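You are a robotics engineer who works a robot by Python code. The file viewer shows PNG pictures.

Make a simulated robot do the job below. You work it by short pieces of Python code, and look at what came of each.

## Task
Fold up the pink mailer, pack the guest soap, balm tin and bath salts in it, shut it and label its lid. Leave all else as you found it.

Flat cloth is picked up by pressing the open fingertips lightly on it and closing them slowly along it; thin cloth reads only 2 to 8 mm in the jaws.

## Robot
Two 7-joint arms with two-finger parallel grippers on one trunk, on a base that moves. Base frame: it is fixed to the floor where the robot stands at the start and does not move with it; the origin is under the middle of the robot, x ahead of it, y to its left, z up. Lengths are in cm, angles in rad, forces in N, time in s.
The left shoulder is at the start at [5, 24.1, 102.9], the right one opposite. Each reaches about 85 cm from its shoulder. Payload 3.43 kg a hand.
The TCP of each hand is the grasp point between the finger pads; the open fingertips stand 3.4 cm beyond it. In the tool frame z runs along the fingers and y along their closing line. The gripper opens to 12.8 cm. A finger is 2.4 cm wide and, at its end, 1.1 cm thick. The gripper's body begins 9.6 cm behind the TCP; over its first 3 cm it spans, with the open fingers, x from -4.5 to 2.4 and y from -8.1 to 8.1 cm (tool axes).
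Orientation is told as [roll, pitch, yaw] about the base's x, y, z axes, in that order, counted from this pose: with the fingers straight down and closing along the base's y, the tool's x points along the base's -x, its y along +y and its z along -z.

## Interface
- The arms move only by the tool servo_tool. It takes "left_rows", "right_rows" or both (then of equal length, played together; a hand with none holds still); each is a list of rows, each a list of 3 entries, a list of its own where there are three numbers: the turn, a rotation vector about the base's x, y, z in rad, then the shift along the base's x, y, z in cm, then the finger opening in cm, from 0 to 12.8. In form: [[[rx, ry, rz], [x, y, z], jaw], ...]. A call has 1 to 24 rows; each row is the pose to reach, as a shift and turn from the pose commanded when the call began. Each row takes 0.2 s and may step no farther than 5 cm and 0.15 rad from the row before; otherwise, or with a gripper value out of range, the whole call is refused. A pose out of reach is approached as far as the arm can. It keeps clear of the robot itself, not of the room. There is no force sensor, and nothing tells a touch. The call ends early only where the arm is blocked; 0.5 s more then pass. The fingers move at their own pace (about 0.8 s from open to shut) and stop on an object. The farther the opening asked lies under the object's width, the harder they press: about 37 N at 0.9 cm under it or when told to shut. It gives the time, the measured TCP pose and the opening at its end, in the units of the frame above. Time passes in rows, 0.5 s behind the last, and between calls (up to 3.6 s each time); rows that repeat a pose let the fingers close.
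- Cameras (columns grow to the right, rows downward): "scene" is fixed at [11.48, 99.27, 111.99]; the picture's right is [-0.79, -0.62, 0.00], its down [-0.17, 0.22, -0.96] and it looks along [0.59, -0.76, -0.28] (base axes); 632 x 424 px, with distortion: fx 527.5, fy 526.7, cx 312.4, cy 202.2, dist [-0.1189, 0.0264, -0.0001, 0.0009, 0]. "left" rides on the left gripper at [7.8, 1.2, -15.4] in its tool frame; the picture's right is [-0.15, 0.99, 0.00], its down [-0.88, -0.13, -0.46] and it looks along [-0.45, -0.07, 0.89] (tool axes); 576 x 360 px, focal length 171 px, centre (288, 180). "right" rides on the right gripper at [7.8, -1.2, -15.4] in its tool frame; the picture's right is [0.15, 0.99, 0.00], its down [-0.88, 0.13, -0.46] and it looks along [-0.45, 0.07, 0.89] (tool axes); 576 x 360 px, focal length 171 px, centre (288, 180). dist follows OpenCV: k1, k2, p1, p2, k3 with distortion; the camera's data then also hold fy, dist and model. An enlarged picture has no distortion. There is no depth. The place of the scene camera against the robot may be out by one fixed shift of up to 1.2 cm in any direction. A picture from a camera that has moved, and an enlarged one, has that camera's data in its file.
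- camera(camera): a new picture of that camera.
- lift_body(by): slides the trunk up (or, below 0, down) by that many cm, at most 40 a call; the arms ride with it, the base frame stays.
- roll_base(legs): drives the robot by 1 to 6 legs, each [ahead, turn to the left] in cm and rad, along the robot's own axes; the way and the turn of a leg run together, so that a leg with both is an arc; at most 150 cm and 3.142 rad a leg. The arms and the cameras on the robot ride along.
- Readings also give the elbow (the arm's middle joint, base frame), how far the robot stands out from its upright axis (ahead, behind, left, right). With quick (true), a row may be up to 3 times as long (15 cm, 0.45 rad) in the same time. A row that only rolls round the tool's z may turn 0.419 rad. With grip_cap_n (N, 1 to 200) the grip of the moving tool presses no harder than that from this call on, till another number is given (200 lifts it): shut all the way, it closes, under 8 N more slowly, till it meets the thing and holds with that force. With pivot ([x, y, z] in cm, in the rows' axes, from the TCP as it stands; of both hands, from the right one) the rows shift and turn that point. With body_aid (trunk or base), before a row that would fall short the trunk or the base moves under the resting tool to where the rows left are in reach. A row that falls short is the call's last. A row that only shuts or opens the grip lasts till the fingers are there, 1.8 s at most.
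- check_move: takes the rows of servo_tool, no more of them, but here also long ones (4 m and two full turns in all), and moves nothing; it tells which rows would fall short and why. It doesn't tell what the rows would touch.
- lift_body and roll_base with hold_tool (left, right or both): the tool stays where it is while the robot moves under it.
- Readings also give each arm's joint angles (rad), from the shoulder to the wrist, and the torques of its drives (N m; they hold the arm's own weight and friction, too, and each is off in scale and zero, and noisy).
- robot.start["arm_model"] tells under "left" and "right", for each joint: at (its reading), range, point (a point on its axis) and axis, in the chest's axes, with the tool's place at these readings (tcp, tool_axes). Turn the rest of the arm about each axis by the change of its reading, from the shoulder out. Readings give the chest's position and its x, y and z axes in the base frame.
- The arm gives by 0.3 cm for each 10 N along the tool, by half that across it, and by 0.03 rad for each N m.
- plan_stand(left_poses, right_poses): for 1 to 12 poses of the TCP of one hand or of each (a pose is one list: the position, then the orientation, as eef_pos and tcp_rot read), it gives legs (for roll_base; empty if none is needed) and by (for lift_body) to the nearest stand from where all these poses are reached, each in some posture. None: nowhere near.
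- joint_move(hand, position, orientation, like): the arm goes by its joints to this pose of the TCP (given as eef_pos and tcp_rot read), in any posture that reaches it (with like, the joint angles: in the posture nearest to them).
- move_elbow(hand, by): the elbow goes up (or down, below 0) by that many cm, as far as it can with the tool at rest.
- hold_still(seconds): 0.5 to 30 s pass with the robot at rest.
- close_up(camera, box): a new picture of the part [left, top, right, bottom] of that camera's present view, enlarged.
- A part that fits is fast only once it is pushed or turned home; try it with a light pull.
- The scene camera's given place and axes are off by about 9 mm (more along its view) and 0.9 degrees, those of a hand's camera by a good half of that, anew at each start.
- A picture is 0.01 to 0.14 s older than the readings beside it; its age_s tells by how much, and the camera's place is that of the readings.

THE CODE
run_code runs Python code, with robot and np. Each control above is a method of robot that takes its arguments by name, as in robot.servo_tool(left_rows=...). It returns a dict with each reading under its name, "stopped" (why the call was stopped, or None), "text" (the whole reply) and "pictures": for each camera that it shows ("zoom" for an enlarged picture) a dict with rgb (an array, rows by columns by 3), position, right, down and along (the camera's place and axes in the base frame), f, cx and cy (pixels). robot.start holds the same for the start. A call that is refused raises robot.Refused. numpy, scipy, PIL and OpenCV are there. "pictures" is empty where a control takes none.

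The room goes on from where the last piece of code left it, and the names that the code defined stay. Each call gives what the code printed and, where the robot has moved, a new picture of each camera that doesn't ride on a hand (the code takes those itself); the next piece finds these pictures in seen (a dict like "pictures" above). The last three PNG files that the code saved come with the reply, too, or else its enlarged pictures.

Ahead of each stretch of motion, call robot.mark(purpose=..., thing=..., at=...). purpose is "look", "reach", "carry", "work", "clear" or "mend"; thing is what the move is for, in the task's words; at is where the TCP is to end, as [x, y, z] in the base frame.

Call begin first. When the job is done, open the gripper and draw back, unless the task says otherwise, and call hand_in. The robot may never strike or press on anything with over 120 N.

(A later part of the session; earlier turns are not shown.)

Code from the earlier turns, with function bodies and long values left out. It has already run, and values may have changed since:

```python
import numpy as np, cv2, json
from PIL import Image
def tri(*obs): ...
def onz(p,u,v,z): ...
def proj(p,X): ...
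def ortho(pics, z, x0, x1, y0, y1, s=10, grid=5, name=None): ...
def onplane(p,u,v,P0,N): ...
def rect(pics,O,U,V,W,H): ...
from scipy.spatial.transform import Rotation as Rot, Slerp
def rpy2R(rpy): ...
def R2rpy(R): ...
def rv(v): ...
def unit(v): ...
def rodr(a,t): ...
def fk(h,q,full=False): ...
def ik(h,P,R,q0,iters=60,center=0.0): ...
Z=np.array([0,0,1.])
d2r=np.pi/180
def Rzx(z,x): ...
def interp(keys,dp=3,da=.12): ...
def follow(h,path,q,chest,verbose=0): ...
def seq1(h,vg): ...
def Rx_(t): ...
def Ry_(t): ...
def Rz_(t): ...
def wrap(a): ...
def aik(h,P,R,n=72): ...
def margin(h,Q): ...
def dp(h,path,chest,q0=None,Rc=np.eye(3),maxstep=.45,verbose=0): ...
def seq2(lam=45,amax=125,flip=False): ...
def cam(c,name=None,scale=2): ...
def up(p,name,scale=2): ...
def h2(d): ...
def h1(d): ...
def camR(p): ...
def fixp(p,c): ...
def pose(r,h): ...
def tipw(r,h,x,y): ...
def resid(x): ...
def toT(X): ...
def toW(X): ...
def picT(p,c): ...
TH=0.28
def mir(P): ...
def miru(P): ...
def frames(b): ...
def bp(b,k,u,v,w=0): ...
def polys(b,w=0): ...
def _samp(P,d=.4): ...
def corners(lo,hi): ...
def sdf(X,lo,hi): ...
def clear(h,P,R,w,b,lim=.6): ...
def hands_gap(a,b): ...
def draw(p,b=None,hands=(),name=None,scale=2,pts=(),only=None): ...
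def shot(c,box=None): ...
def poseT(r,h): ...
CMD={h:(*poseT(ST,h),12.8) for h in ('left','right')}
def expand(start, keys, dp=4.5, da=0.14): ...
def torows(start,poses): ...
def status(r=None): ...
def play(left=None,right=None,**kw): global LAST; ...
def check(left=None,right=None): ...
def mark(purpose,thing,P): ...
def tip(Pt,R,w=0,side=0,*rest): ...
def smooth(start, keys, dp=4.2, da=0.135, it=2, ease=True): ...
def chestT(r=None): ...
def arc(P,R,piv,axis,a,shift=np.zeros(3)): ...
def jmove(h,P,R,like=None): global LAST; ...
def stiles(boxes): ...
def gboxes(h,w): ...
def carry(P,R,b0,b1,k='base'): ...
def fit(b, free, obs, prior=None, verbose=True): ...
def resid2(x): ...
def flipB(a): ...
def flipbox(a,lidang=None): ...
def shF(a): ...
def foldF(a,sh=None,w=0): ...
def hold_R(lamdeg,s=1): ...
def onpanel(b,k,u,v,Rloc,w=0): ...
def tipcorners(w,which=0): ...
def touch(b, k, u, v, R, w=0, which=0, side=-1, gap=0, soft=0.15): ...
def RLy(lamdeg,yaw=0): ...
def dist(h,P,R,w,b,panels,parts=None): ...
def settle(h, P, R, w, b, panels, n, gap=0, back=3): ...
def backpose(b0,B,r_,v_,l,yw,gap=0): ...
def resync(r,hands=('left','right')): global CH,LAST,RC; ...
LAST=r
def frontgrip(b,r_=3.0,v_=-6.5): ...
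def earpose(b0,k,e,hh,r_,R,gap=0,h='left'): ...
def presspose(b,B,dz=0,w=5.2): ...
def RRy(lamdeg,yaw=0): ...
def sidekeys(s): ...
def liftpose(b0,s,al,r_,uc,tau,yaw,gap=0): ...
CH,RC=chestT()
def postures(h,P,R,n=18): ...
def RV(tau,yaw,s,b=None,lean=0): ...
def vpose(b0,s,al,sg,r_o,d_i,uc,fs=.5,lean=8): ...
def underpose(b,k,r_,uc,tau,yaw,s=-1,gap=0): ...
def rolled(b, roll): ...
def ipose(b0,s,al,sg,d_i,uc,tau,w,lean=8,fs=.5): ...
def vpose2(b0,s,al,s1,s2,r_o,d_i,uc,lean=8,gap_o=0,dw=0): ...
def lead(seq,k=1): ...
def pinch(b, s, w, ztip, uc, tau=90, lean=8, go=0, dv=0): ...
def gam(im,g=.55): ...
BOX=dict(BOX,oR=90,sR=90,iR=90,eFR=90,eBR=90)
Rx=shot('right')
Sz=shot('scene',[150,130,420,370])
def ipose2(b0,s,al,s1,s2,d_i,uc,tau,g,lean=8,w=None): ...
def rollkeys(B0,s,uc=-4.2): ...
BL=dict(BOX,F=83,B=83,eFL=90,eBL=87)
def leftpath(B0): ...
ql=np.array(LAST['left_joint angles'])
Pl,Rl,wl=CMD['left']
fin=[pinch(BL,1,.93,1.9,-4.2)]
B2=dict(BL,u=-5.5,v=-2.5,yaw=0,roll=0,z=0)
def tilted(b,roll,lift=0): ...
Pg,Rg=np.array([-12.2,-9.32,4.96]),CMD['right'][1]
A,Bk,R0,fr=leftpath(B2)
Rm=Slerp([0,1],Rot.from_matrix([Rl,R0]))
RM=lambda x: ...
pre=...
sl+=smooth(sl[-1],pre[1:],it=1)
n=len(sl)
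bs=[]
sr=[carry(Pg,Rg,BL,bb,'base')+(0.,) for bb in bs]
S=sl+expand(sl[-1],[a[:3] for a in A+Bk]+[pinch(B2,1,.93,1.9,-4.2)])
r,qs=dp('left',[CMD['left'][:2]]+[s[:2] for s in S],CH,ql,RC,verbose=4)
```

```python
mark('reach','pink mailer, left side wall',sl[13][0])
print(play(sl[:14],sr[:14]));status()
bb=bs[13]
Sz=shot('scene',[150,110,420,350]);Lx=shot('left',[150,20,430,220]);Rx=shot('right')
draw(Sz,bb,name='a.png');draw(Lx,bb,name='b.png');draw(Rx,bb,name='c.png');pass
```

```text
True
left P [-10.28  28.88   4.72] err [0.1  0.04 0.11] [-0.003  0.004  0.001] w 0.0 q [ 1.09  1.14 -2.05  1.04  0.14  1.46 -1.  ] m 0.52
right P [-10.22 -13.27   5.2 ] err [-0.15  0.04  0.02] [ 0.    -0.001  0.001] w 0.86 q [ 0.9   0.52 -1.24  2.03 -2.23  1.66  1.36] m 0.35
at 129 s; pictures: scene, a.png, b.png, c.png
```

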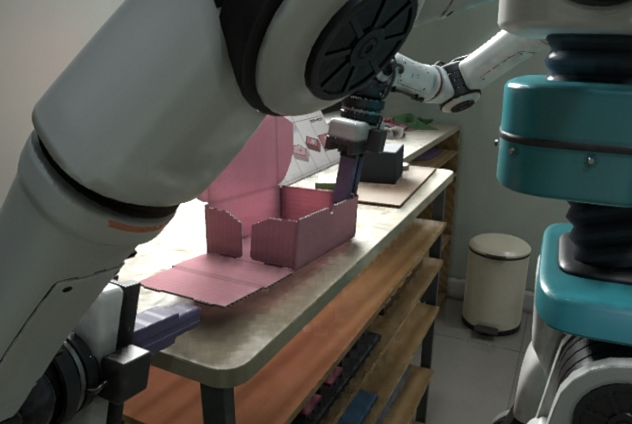

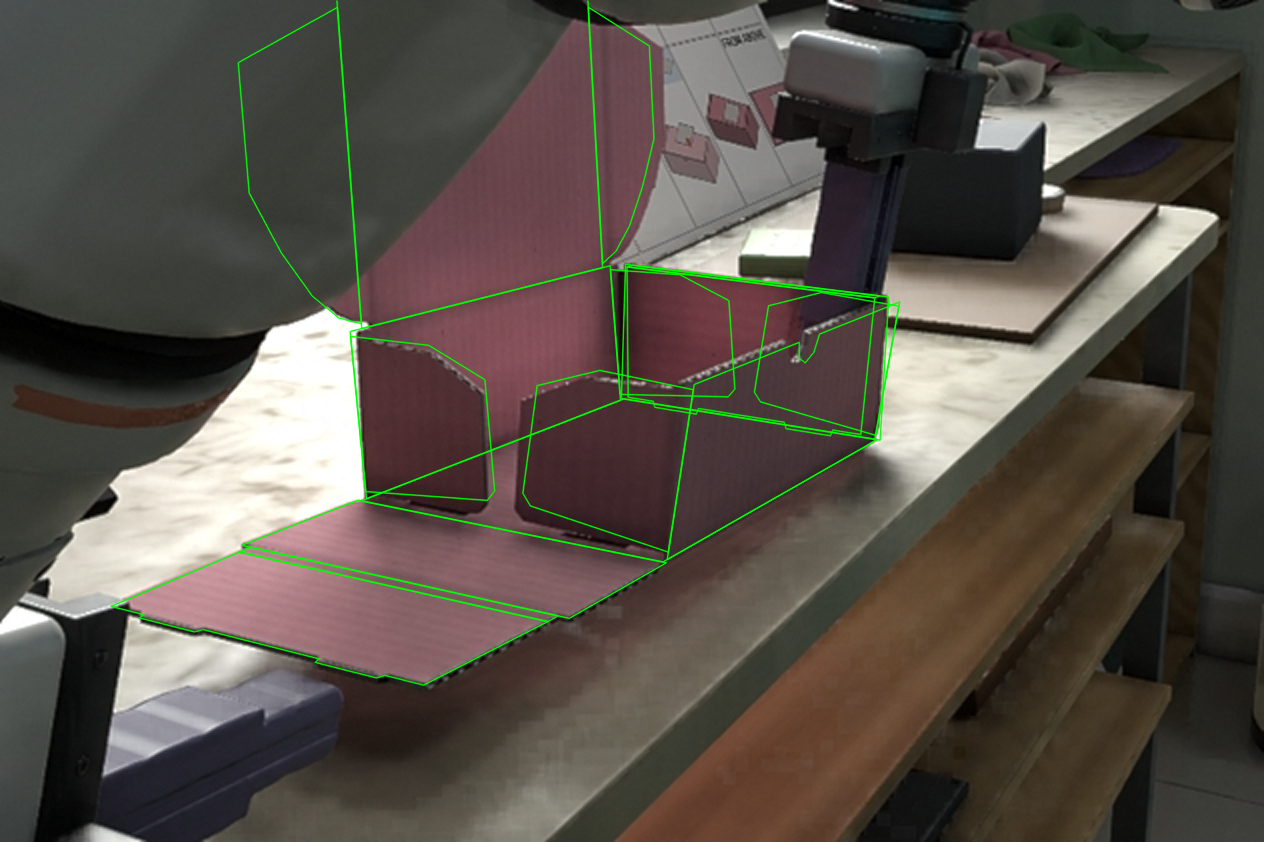

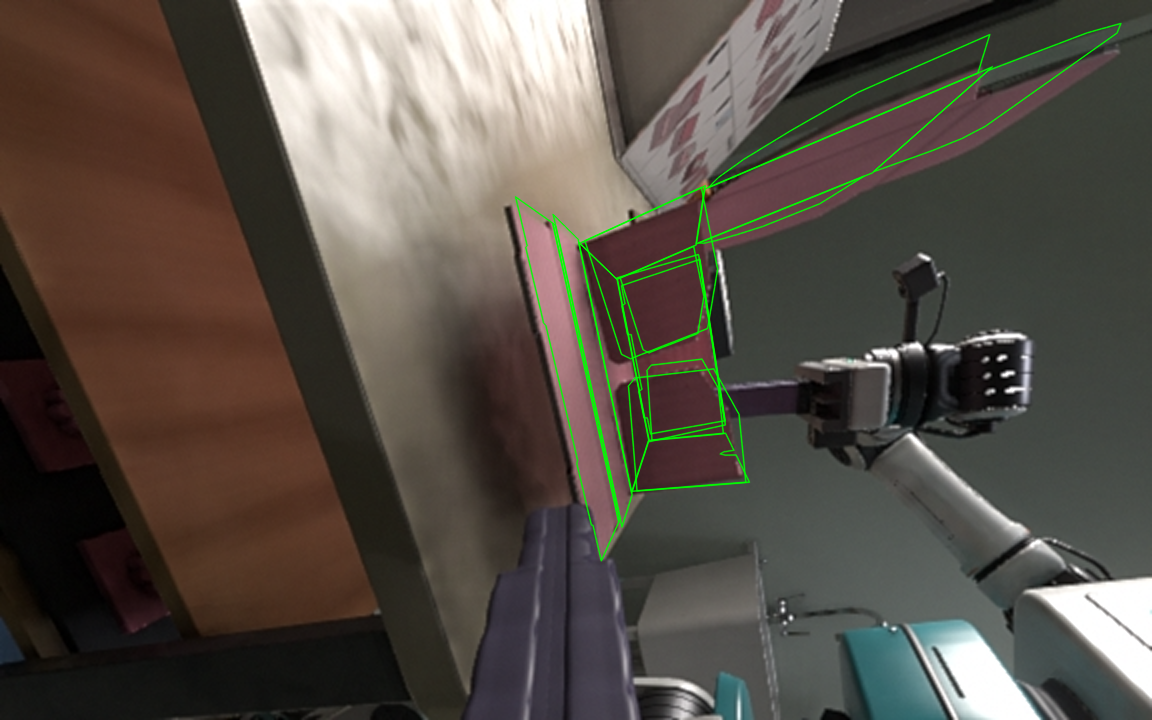

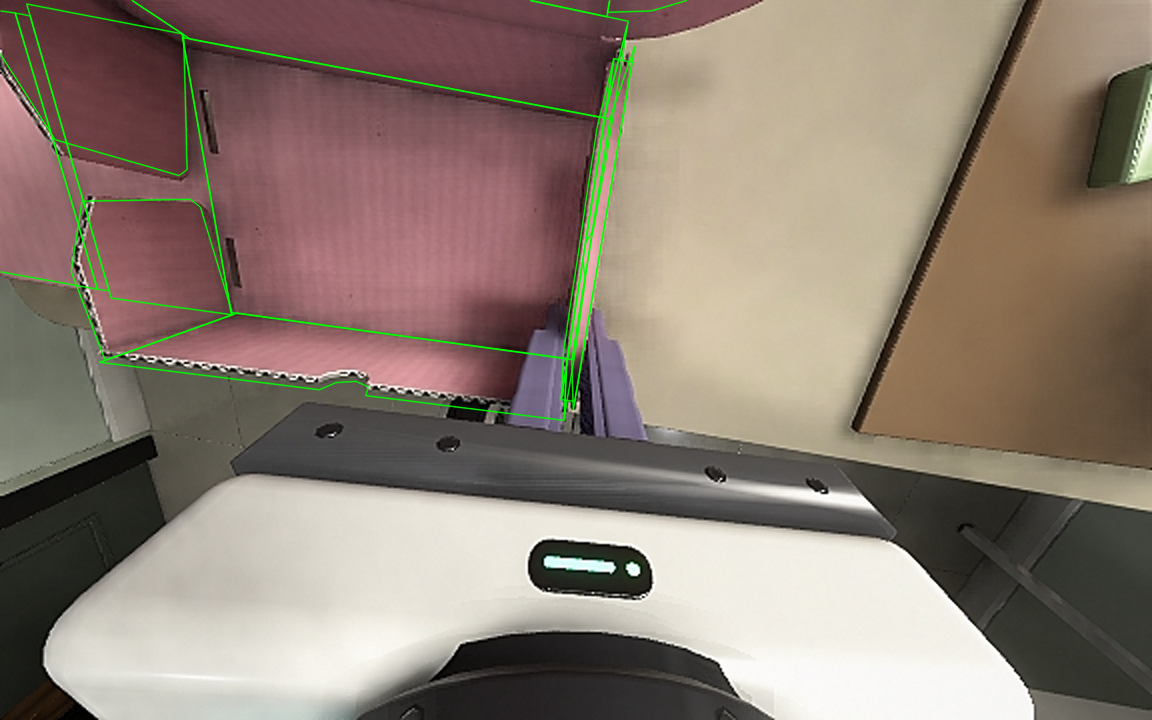

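```python
B2=dict(B2,F=88,B=86,eFL=89,eBL=89)
A,Bk,R0,fr=leftpath(B2)
s1=sl[14:16]+expand(sl[15],[A[0][:3]+(2,)]+[a[:3]+(1,) for a in A[1:]]+[Bk[0][:3]+(2,),Bk[1][:3]+(2,)])
s1=s1[:4]+lead(s1[4:])
Pf,Rf=carry(Pg,Rg,BL,B2,'base')
s2=[sr[15]]*2+[carry(Pg,Rg,BL,tilted(B2,r_,l_),'base')+(0.,) for r_,l_ in ((3.5,.12),(1.5,.05))]+[(Pf-Z*.15,Rf,0.)]
print(len(s1),[round(s[2],1) for s in s1])
mark('work','pink mailer, left side wall',s1[-1][0])
print(play(s1,s2));status()
bb=Bk[1][3]
Sz=shot('scene',[150,110,420,350]);Lx=shot('left',[150,0,430,220]);Rx=shot('right',[0,0,330,220])
draw(Sz,bb,name='a.png');draw(Lx,bb,name='b.png');draw(Rx,bb,name='c.png');pass
```

```text
14 [0.0, 0.0, 0.0, 0.0, 2.0, 4.5, 6.5, 8.0, 9.3, np.float64(9.3), np.float64(9.2), np.float64(8.9), np.float64(8.5), np.float64(8.5)]
True
left P [-10.27   9.44   9.16] err [-0.1   0.09  0.02] [0.003 0.002 0.003] w 8.53 q [ 1.62  1.18 -2.25  1.96 -0.41  0.47 -0.26] m 0.31
right P [-10.12 -12.89   4.97] err [-0.05 -0.06  0.16] [ 0.     0.001 -0.005] w 0.86 q [ 0.93  0.44 -1.28  1.98 -2.25  1.75  1.4 ] m 0.26
at 132 s; pictures: scene, a.png, b.png, c.png
```

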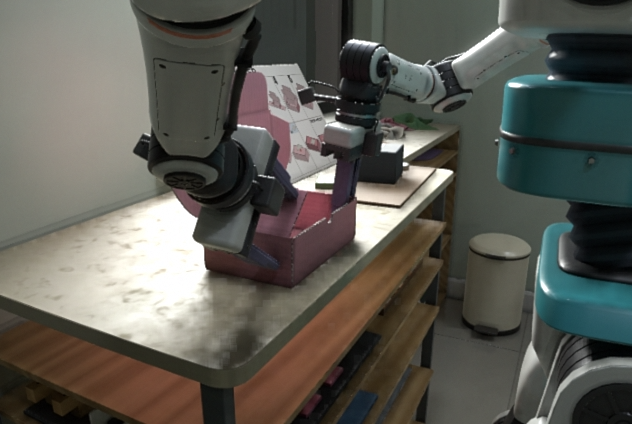

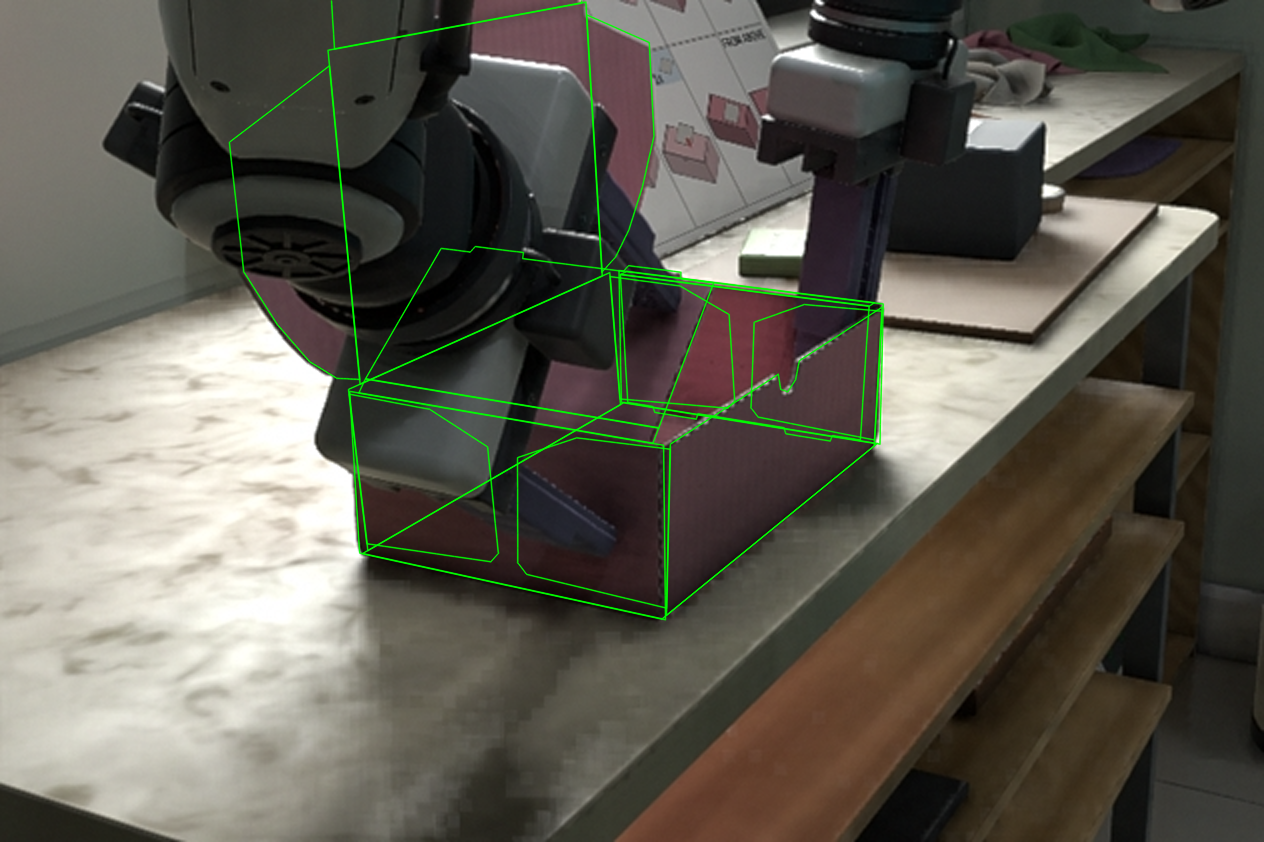

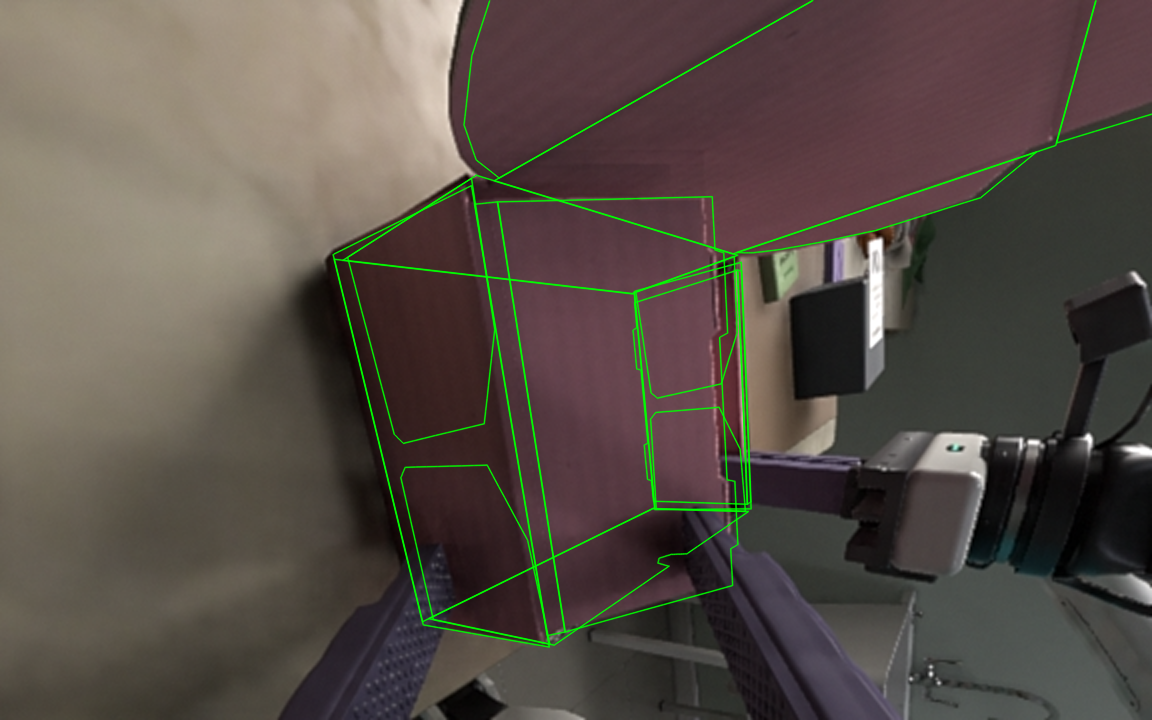

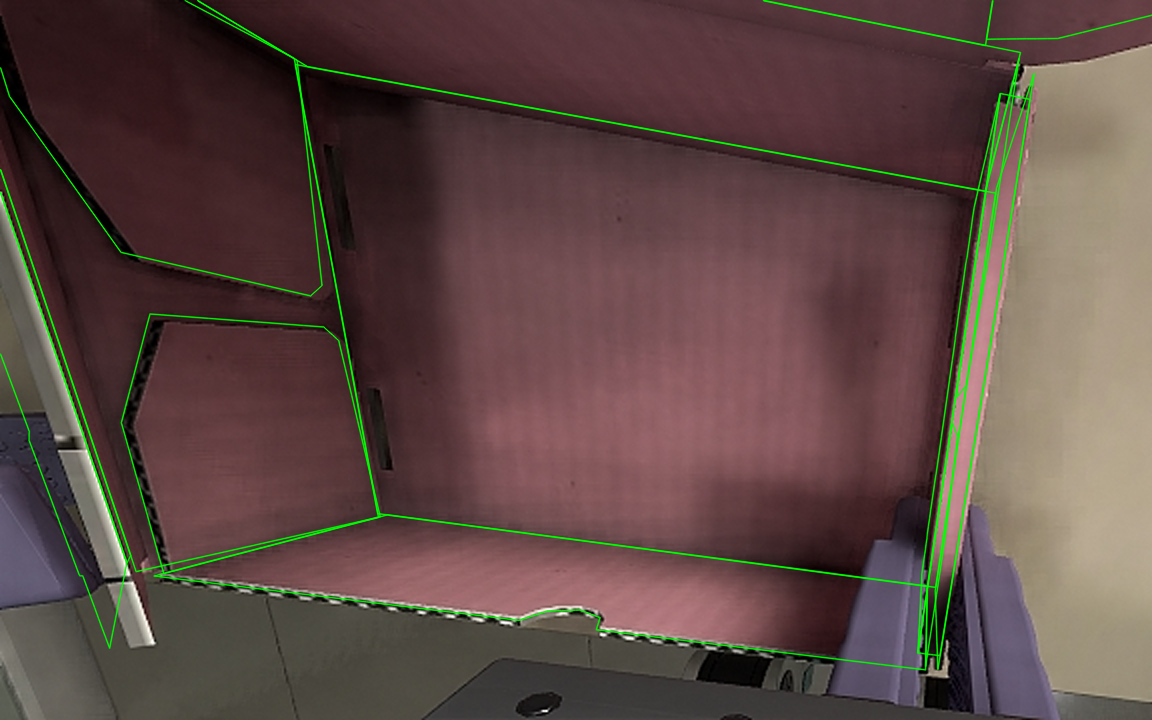

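```python
uc=-4.2
k=[x[:3]+(2,) for x in Bk[2:]]+[pinch(B2,1,3.75,2.3,uc,90.5,go=.15)+(1,),pinch(B2,1,3.2,1.8,uc,91,go=.15)+(2,),
   pinch(B2,1,2.6,1.8,uc,91,go=.05)+(1,),pinch(B2,1,2.0,1.85,uc,90)+(1,),pinch(B2,1,1.4,1.95,uc,89)+(1,),pinch(B2,1,.93,1.95,uc,89)[:2]+(.6,1),pinch(B2,1,.93,1.95,uc,89)[:2]+(.1,1)]
s1=expand(CMD['left'],k)
W=[s[2] for s in s1];print(np.round(W,2))
# keep every change of the opening above 0.3 cm
cur=CMD['left'][2];W2=[]
for w in W:
    if abs(w-cur)>=.3:cur=w
    W2.append(cur)
s1=lead([(s[0],s[1],w) for s,w in zip(s1,W2)]);check(left=s1)
print(min(hands_gap(s,CMD['right']) for s in s1))
```

```text
[8.19 7.84 7.53 7.21 6.9  6.58 6.26 5.94 5.62 5.31 4.91 4.52 3.75 3.48
 3.2  2.6  2.   1.4  0.6  0.1 ]
left 20 rows: every row is in reach
4.6
at 132 s; pictures: scene
```

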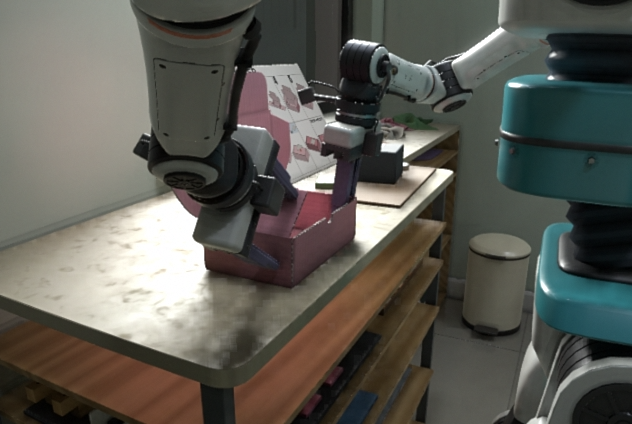

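```python
mark('work','pink mailer, left inner wall',s1[-1][0])
print(play(s1));status()
bb=dict(B2,oL=90,sL=90,iL=90,eFL=90,eBL=90)
Lx=shot('left',[200,0,360,220]);Rx=shot('right',[0,0,200,200]);Lz2=shot('left',[240,0,300,50])
draw(Lx,None,name='a.png');Image.fromarray(gam(draw(Rx))).save('b.png');draw(Lz2,None,name='c.png');pass
```

```text
True
left P [-10.03   8.15   5.88] err [0.14 0.12 0.56] [ 0.012 -0.004 -0.002] w 0.83 q [ 1.78  0.58 -2.21  2.09 -1.84  1.01  1.55] m 0.35
right P [-10.16 -13.05   4.94] err [-0.09 -0.22  0.13] [-0.004 -0.001 -0.006] w 0.86 q [ 0.93  0.44 -1.28  1.97 -2.25  1.75  1.4 ] m 0.26
at 136 s; pictures: scene, a.png, b.png, c.png
```

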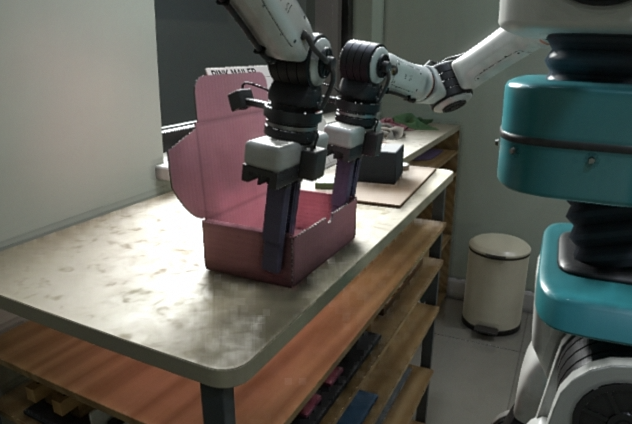

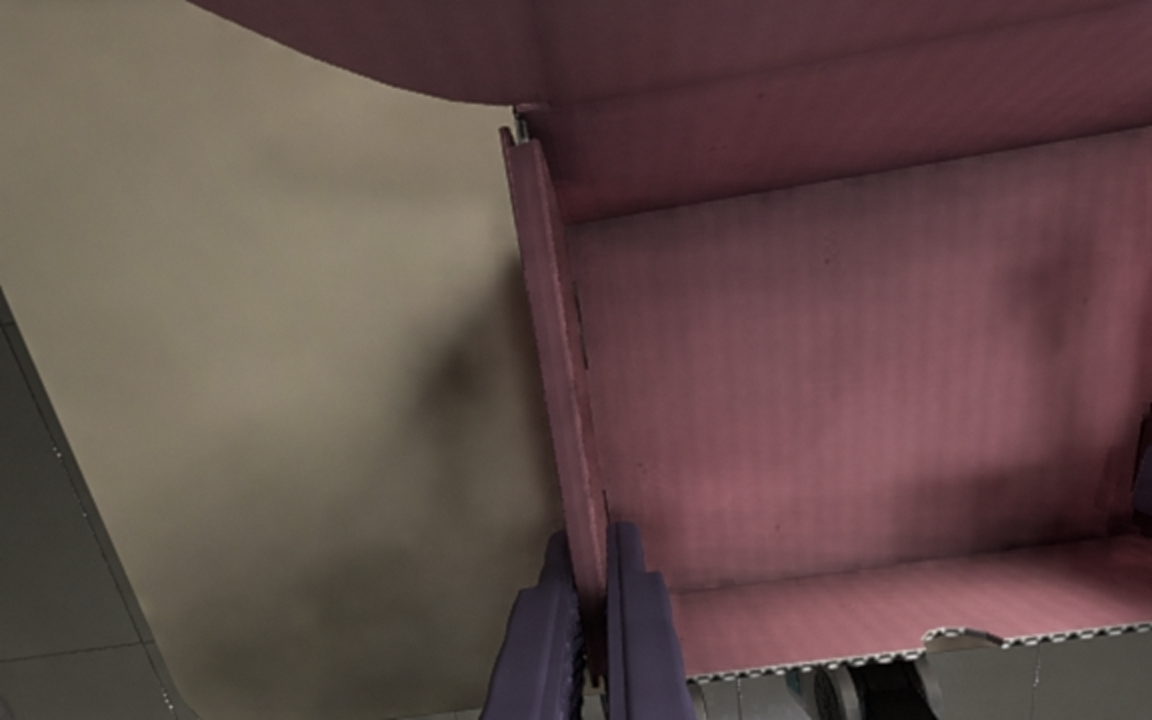

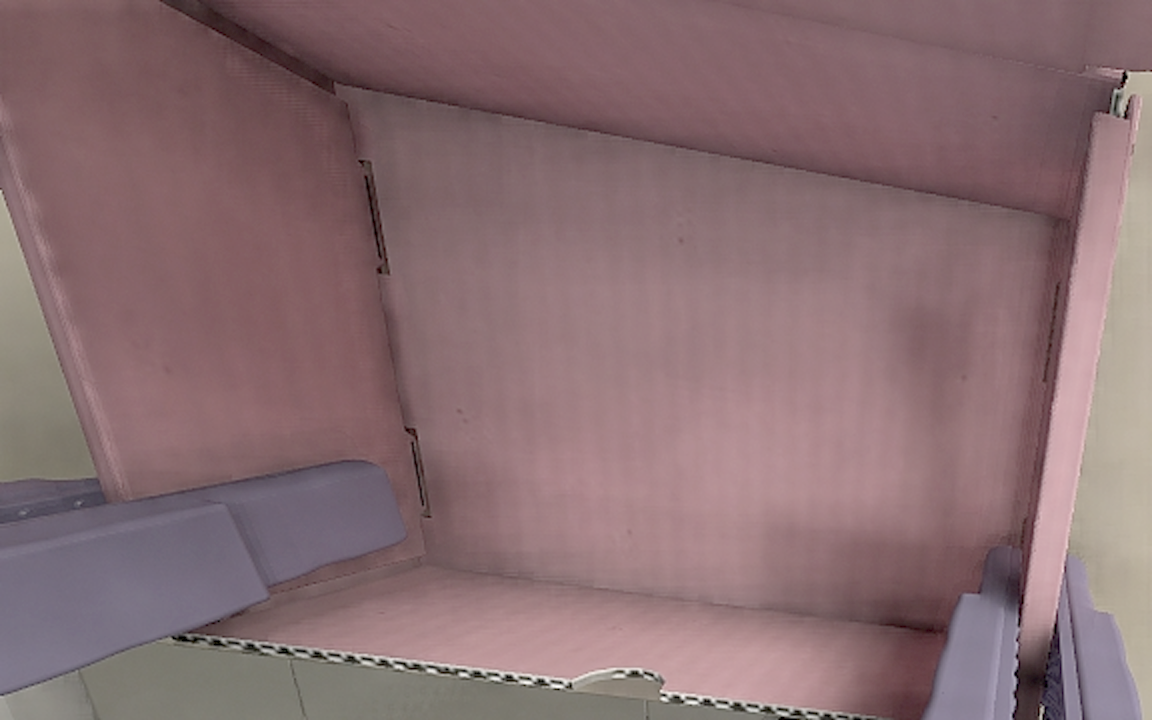

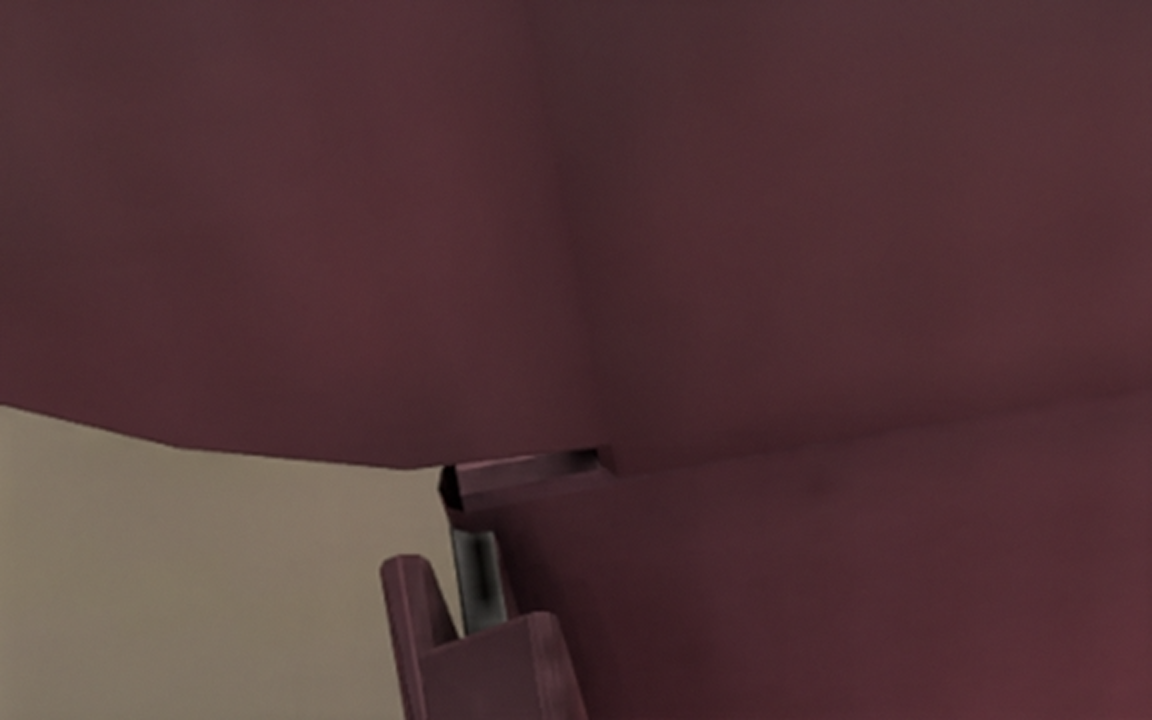

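```python
Pl,Rl,_=CMD['left'];Rl=RV(90,0,1,B2,8);Pl=Pl+np.array([.03,-.02,0])
s1=[(Pl,Rl,.1)]+[(Pl-Z*d,Rl,.1) for d in (.3,.6,.9,1.2)]
mark('work','pink mailer, left inner wall tabs',s1[-1][0])
print(play(s1,grip_cap_n=12));status()
Rx=shot('right',[30,10,130,130]);Lz2=shot('left',[240,0,300,50])
Image.fromarray(gam(draw(Rx))).save('b.png');draw(Lz2,None,name='c.png');pass
```

```text
True
left P [-10.05   7.99   4.61] err [ 0.09 -0.02  0.49] [ 0.006 -0.011 -0.002] w 0.94 q [ 1.76  0.56 -2.22  2.08 -1.88  1.01  1.58] m 0.35
right P [-10.17 -13.06   4.94] err [-0.1  -0.23  0.13] [-0.004 -0.001 -0.006] w 0.86 q [ 0.93  0.44 -1.28  1.97 -2.25  1.75  1.39] m 0.26
at 138 s; pictures: scene, b.png, c.png
```

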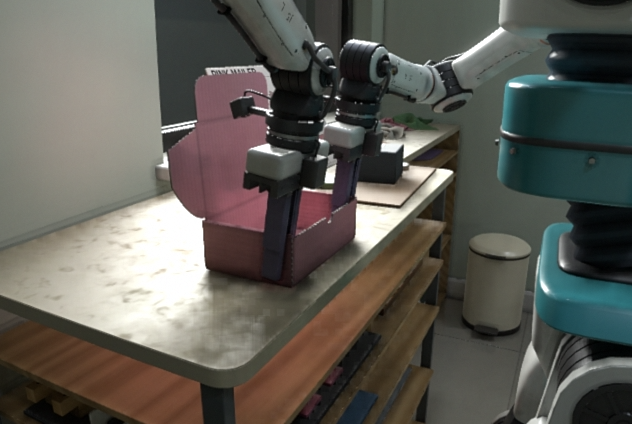

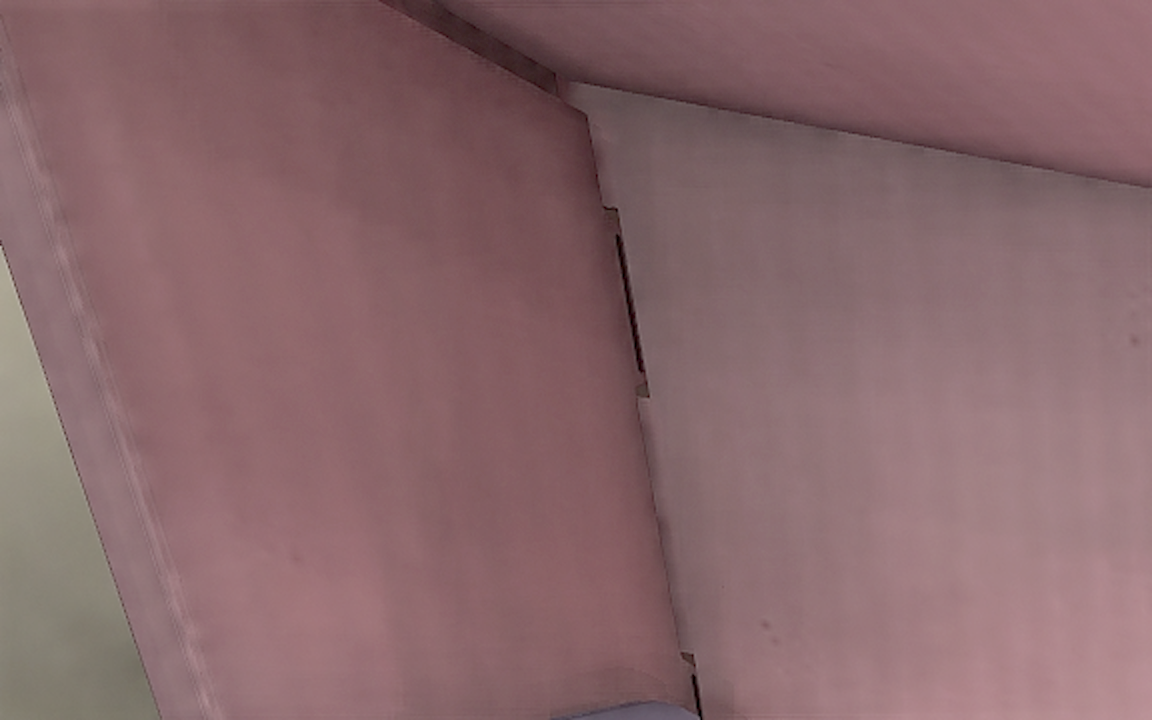

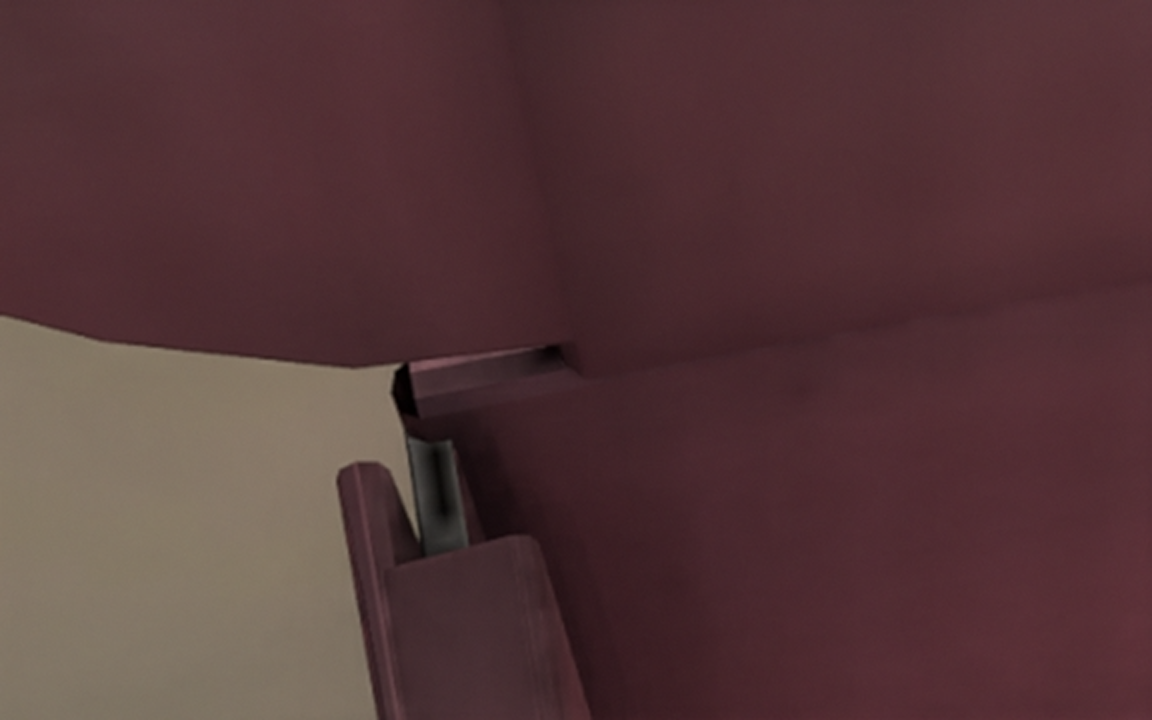

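```python
P,R=poseT(LAST,'left');Pl,Rl,_=CMD['left']
s1=[(np.array([Pl[0],Pl[1],P[2]-.05]),Rl,.1),(np.array([Pl[0],Pl[1],P[2]]),Rl,2.6),(np.array([Pl[0],Pl[1]-.15,P[2]+.3]),Rl,2.6)]
mark('work','pink mailer, check of left tabs',s1[-1][0])
print(play(s1,grip_cap_n=200));status()
Rx=shot('right',[30,10,130,130]);Sz=shot('scene',[300,130,450,220]);Rf=shot('right')
Image.fromarray(gam(draw(Rx))).save('a.png');draw(Sz,None,name='b.png');draw(Rf,None,name='c.png');pass
```

```text
True
left P [-10.19   7.83   4.99] err [-0.05 -0.04  0.08] [ 0.003 -0.004  0.002] w 2.62 q [ 1.76  0.56 -2.21  2.08 -1.86  1.02  1.57] m 0.35
right P [-10.24 -12.85   4.98] err [-0.17 -0.02  0.17] [ 0.001 -0.    -0.006] w 0.86 q [ 0.93  0.44 -1.28  1.97 -2.25  1.75  1.4 ] m 0.26
at 139 s; pictures: scene, a.png, b.png, c.png
```

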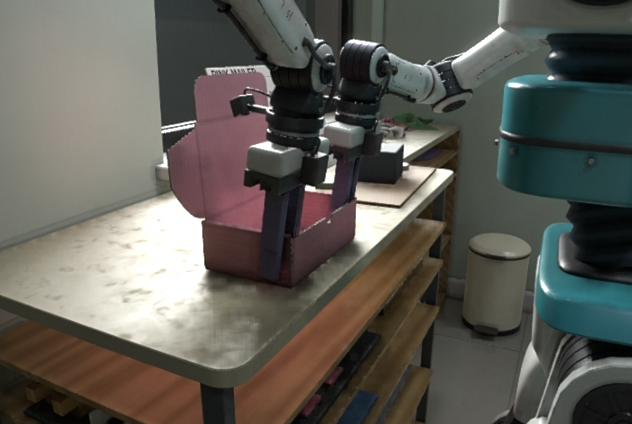

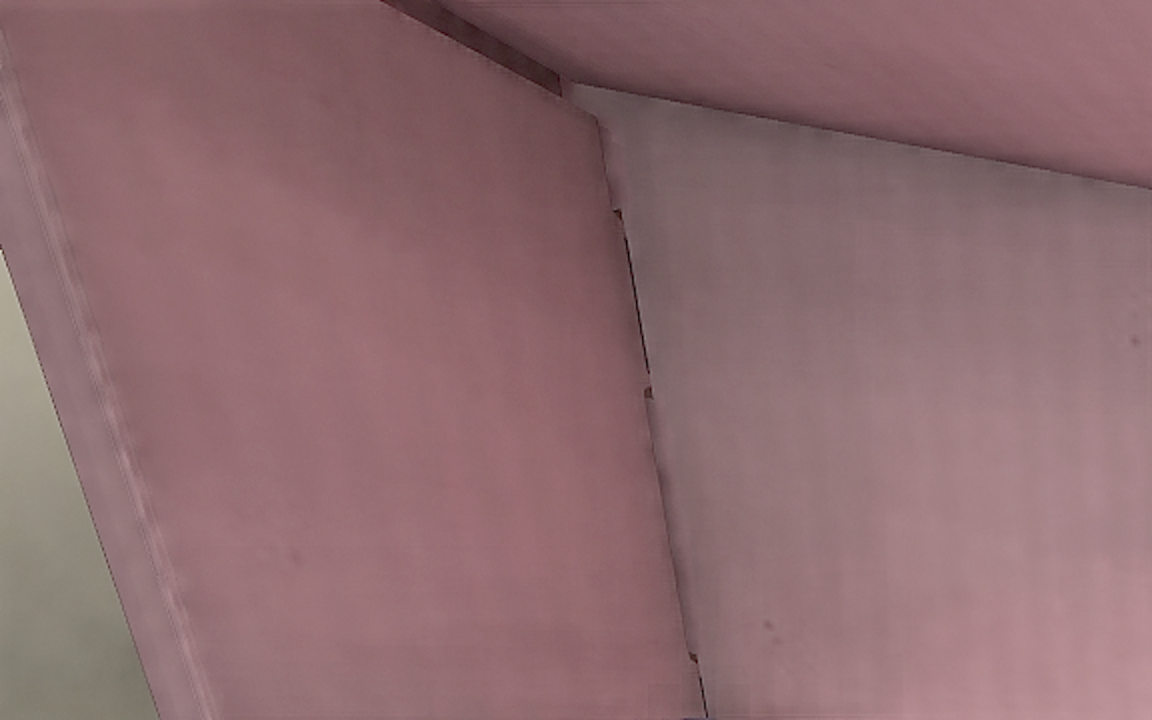

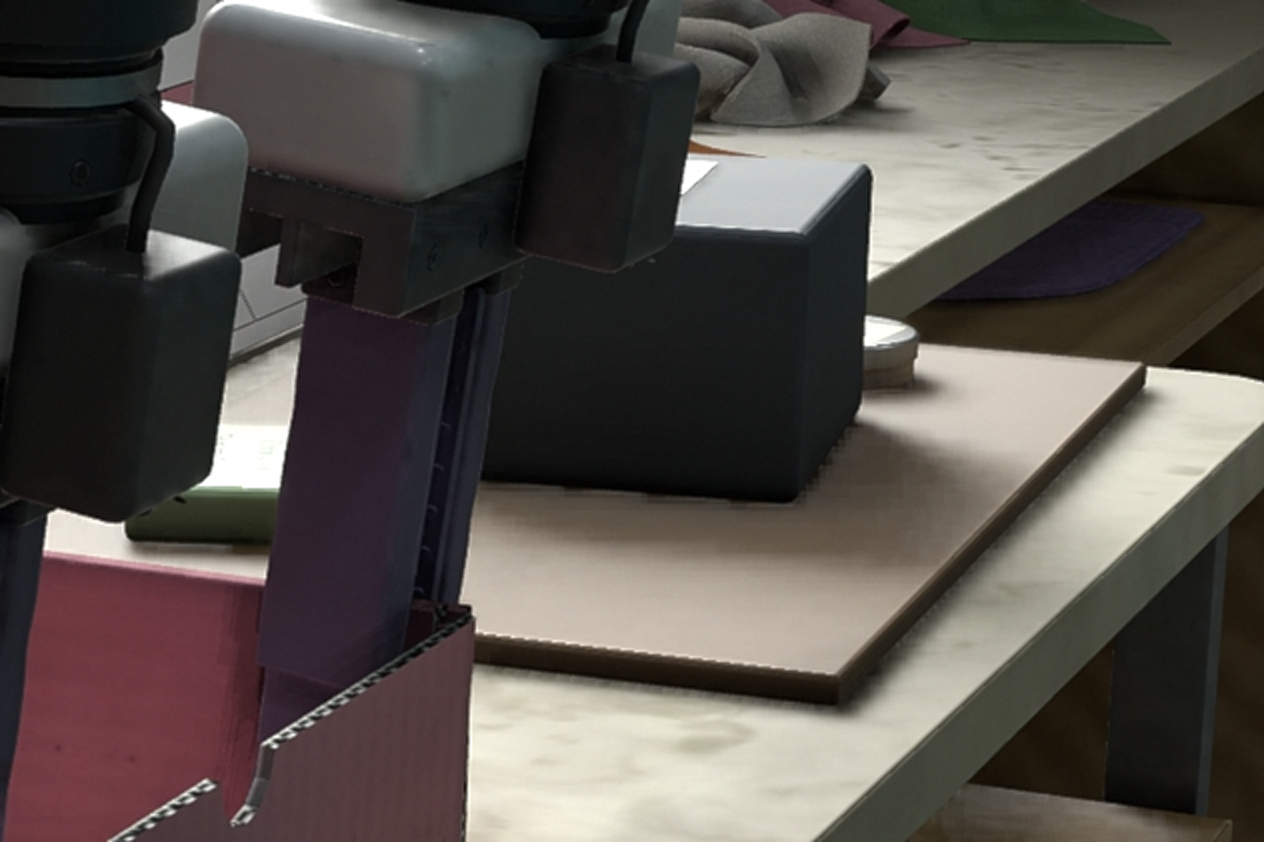

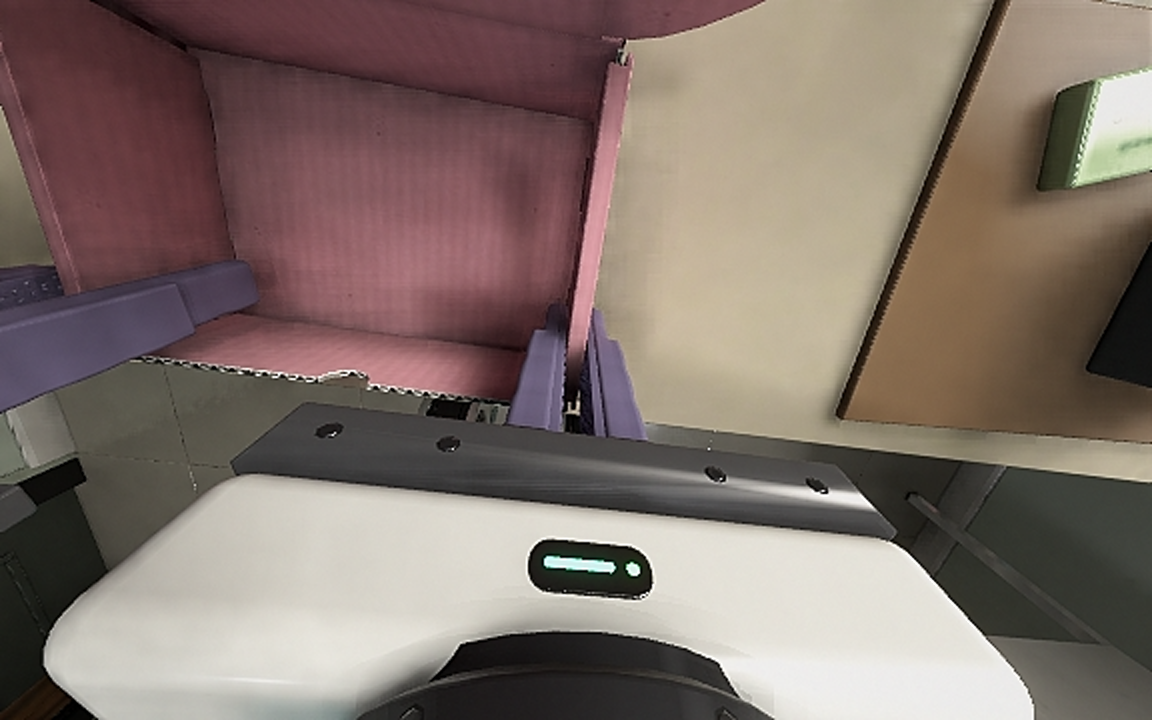

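```python
BOX=dict(B2,oL=90,sL=90,iL=90,eFL=90,eBL=90)
X=np.array([[8,-43,1.5],[-3.5,-70,1.5],[9.7,-65,1.5]])
for n,p in list(globals().items()):
    if isinstance(p,dict) and 'rgb' in p and 'position' in p:
        try:
            uv=proj(p,X);d=(X-p['position'])@p['along'];H,W=p['rgb'].shape[:2]
            vis=[(0<a<W and 0<b_<H and dd>0) for (a,b_),dd in zip(uv,d)]
            if any(vis):print(n,np.round(p['position']),round(p['f']),vis)
        except Exception as e:pass
```

```text
v [ 23.  23. 118.] 171 [np.True_, np.True_, np.True_]
L0 [ 23.  23. 118.] 171 [np.True_, np.True_, np.True_]
L1 [ 26.  56. 137.] 171 [np.True_, np.True_, np.True_]
R2 [-38. -18.  -1.] 171 [np.True_, np.False_, np.False_]
Sx [-42.  63.  30.] 528 [np.True_, np.True_, np.True_]
Sz [-42.  63.  30.] 2203 [np.True_, np.True_, np.True_]
S0T [-42.  63.  30.] 528 [np.True_, np.True_, np.True_]
at 139 s; pictures: none, as the robot has not moved
```

```python
print('soap bottom',[onz(Rf,x/2,y/2,.6).round(1) for x,y in [(1037,188),(1056,95)]])
print('soap top',[onz(Rf,x/2,y/2,2.5).round(1) for x,y in [(1073,186),(1098,82),(1151,170),(1151,70)]])
print('disp',[onz(Rf,x/2,y/2,.6).round(1) for x,y in [(1087,370),(1151,243)]],'tray',[onz(Rf,x/2,y/2,.6).round(1) for x,y in [(845,417),(1008,2),(1151,441)]])
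print('scene: disp',[onz(Sz,x/2,y/2,.6).round(1) for x,y in [(795,500),(482,482),(858,418)]],'soap',onz(Sz,128/2,542/2,.6).round(1),'tray',[onz(Sz,x/2,y/2,.6).round(1) for x,y in [(838,676),(1145,364)]],'tin',onz(Sz,915/2,380/2,.6).round(1))
o=ortho([Rf],.6,-15,20,-60,-25,s=20,name='a.png')
Lf=shot('left');draw(Lf,None,name='b.png');pass
```

```text
soap bottom [array([  1.8, -38.2,   0.6]), array([  6.1, -36.6,   0.6])]
soap top [array([  1.6, -37.7,   2.5]), array([  5.9, -36.1,   2.5]), array([  2.9, -41.4,   2.5]), array([  6.7, -38.4,   2.5])]
disp [array([ -8.1, -48.5,   0.6]), array([  0.1, -47.1,   0.6])] tray [array([-13.8, -33.1,   0.6]), array([  9.2, -31.8,   0.6]), array([-12.6, -57.2,   0.6])]
scene: disp [array([ -7.7, -49.2,   0.6]), array([  0.6, -47.3,   0.6]), array([ -6.3, -59.5,   0.6])] soap [  6.5 -37.1   0.6] tray [array([-13.9, -33.3,   0.6]), array([-12.1, -70.6,   0.6])] tin [ -6.4 -65.3   0.6]
at 139 s; pictures: a.png, b.png
```

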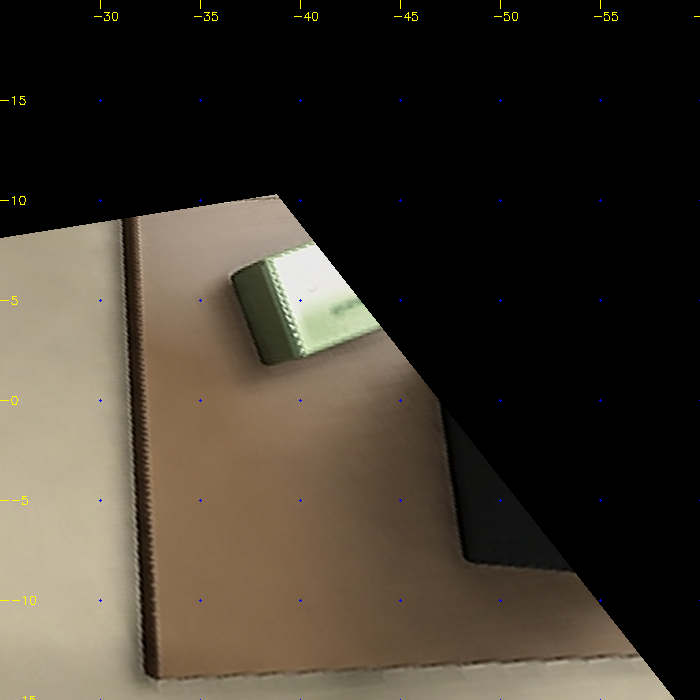

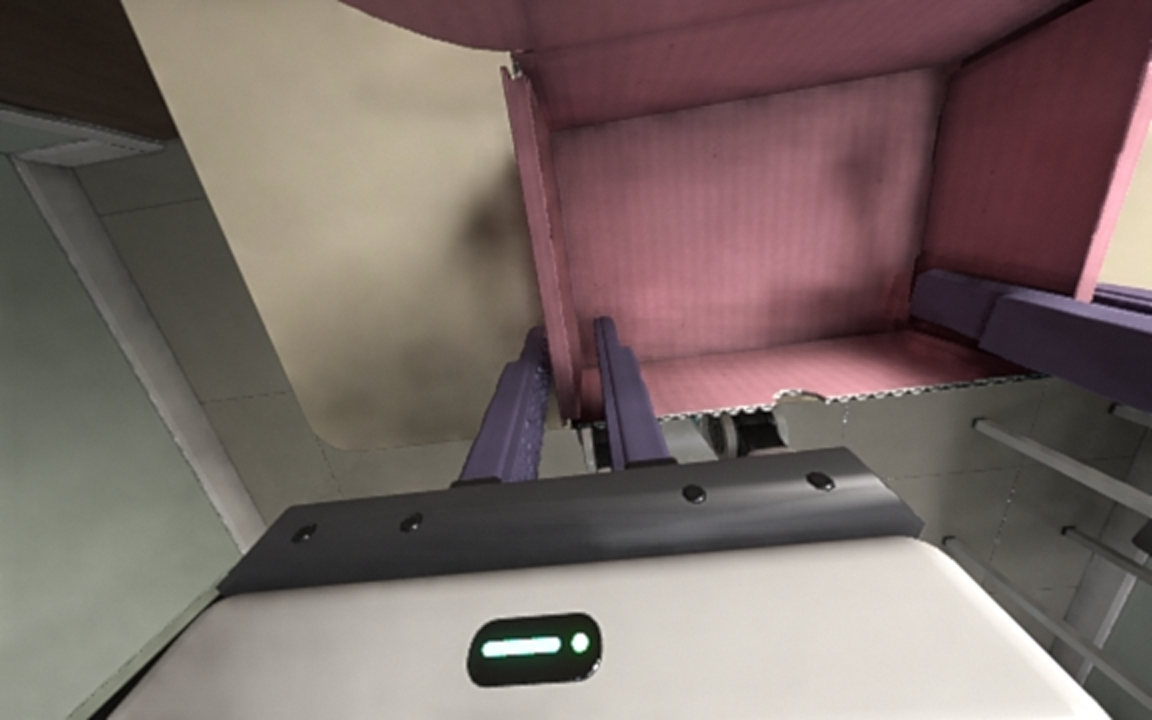

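```python
Sz=shot('scene',[140,50,400,300])
draw(Sz,BOX,name='a.png');draw(Lf,BOX,name='b.png');draw(Rf,BOX,name='c.png');print({k:round(float(v),1) for k,v in BOX.items()})
```

```text
{'u': -5.5, 'v': -2.5, 'z': 0.0, 'yaw': 0.0, 'pitch': 0.0, 'roll': 0.0, 'F': 88.0, 'B': 86.0, 'eFL': 90.0, 'eFR': 90.0, 'eBL': 90.0, 'eBR': 90.0, 'lid': 1.5, 'fL': 0.0, 'fR': 0.0, 'tuck': 2.3, 'oL': 90.0, 'sL': 90.0, 'iL': 90.0, 'oR': 90.0, 'sR': 90.0, 'iR': 90.0}
at 139 s; pictures: a.png, b.png, c.png
```

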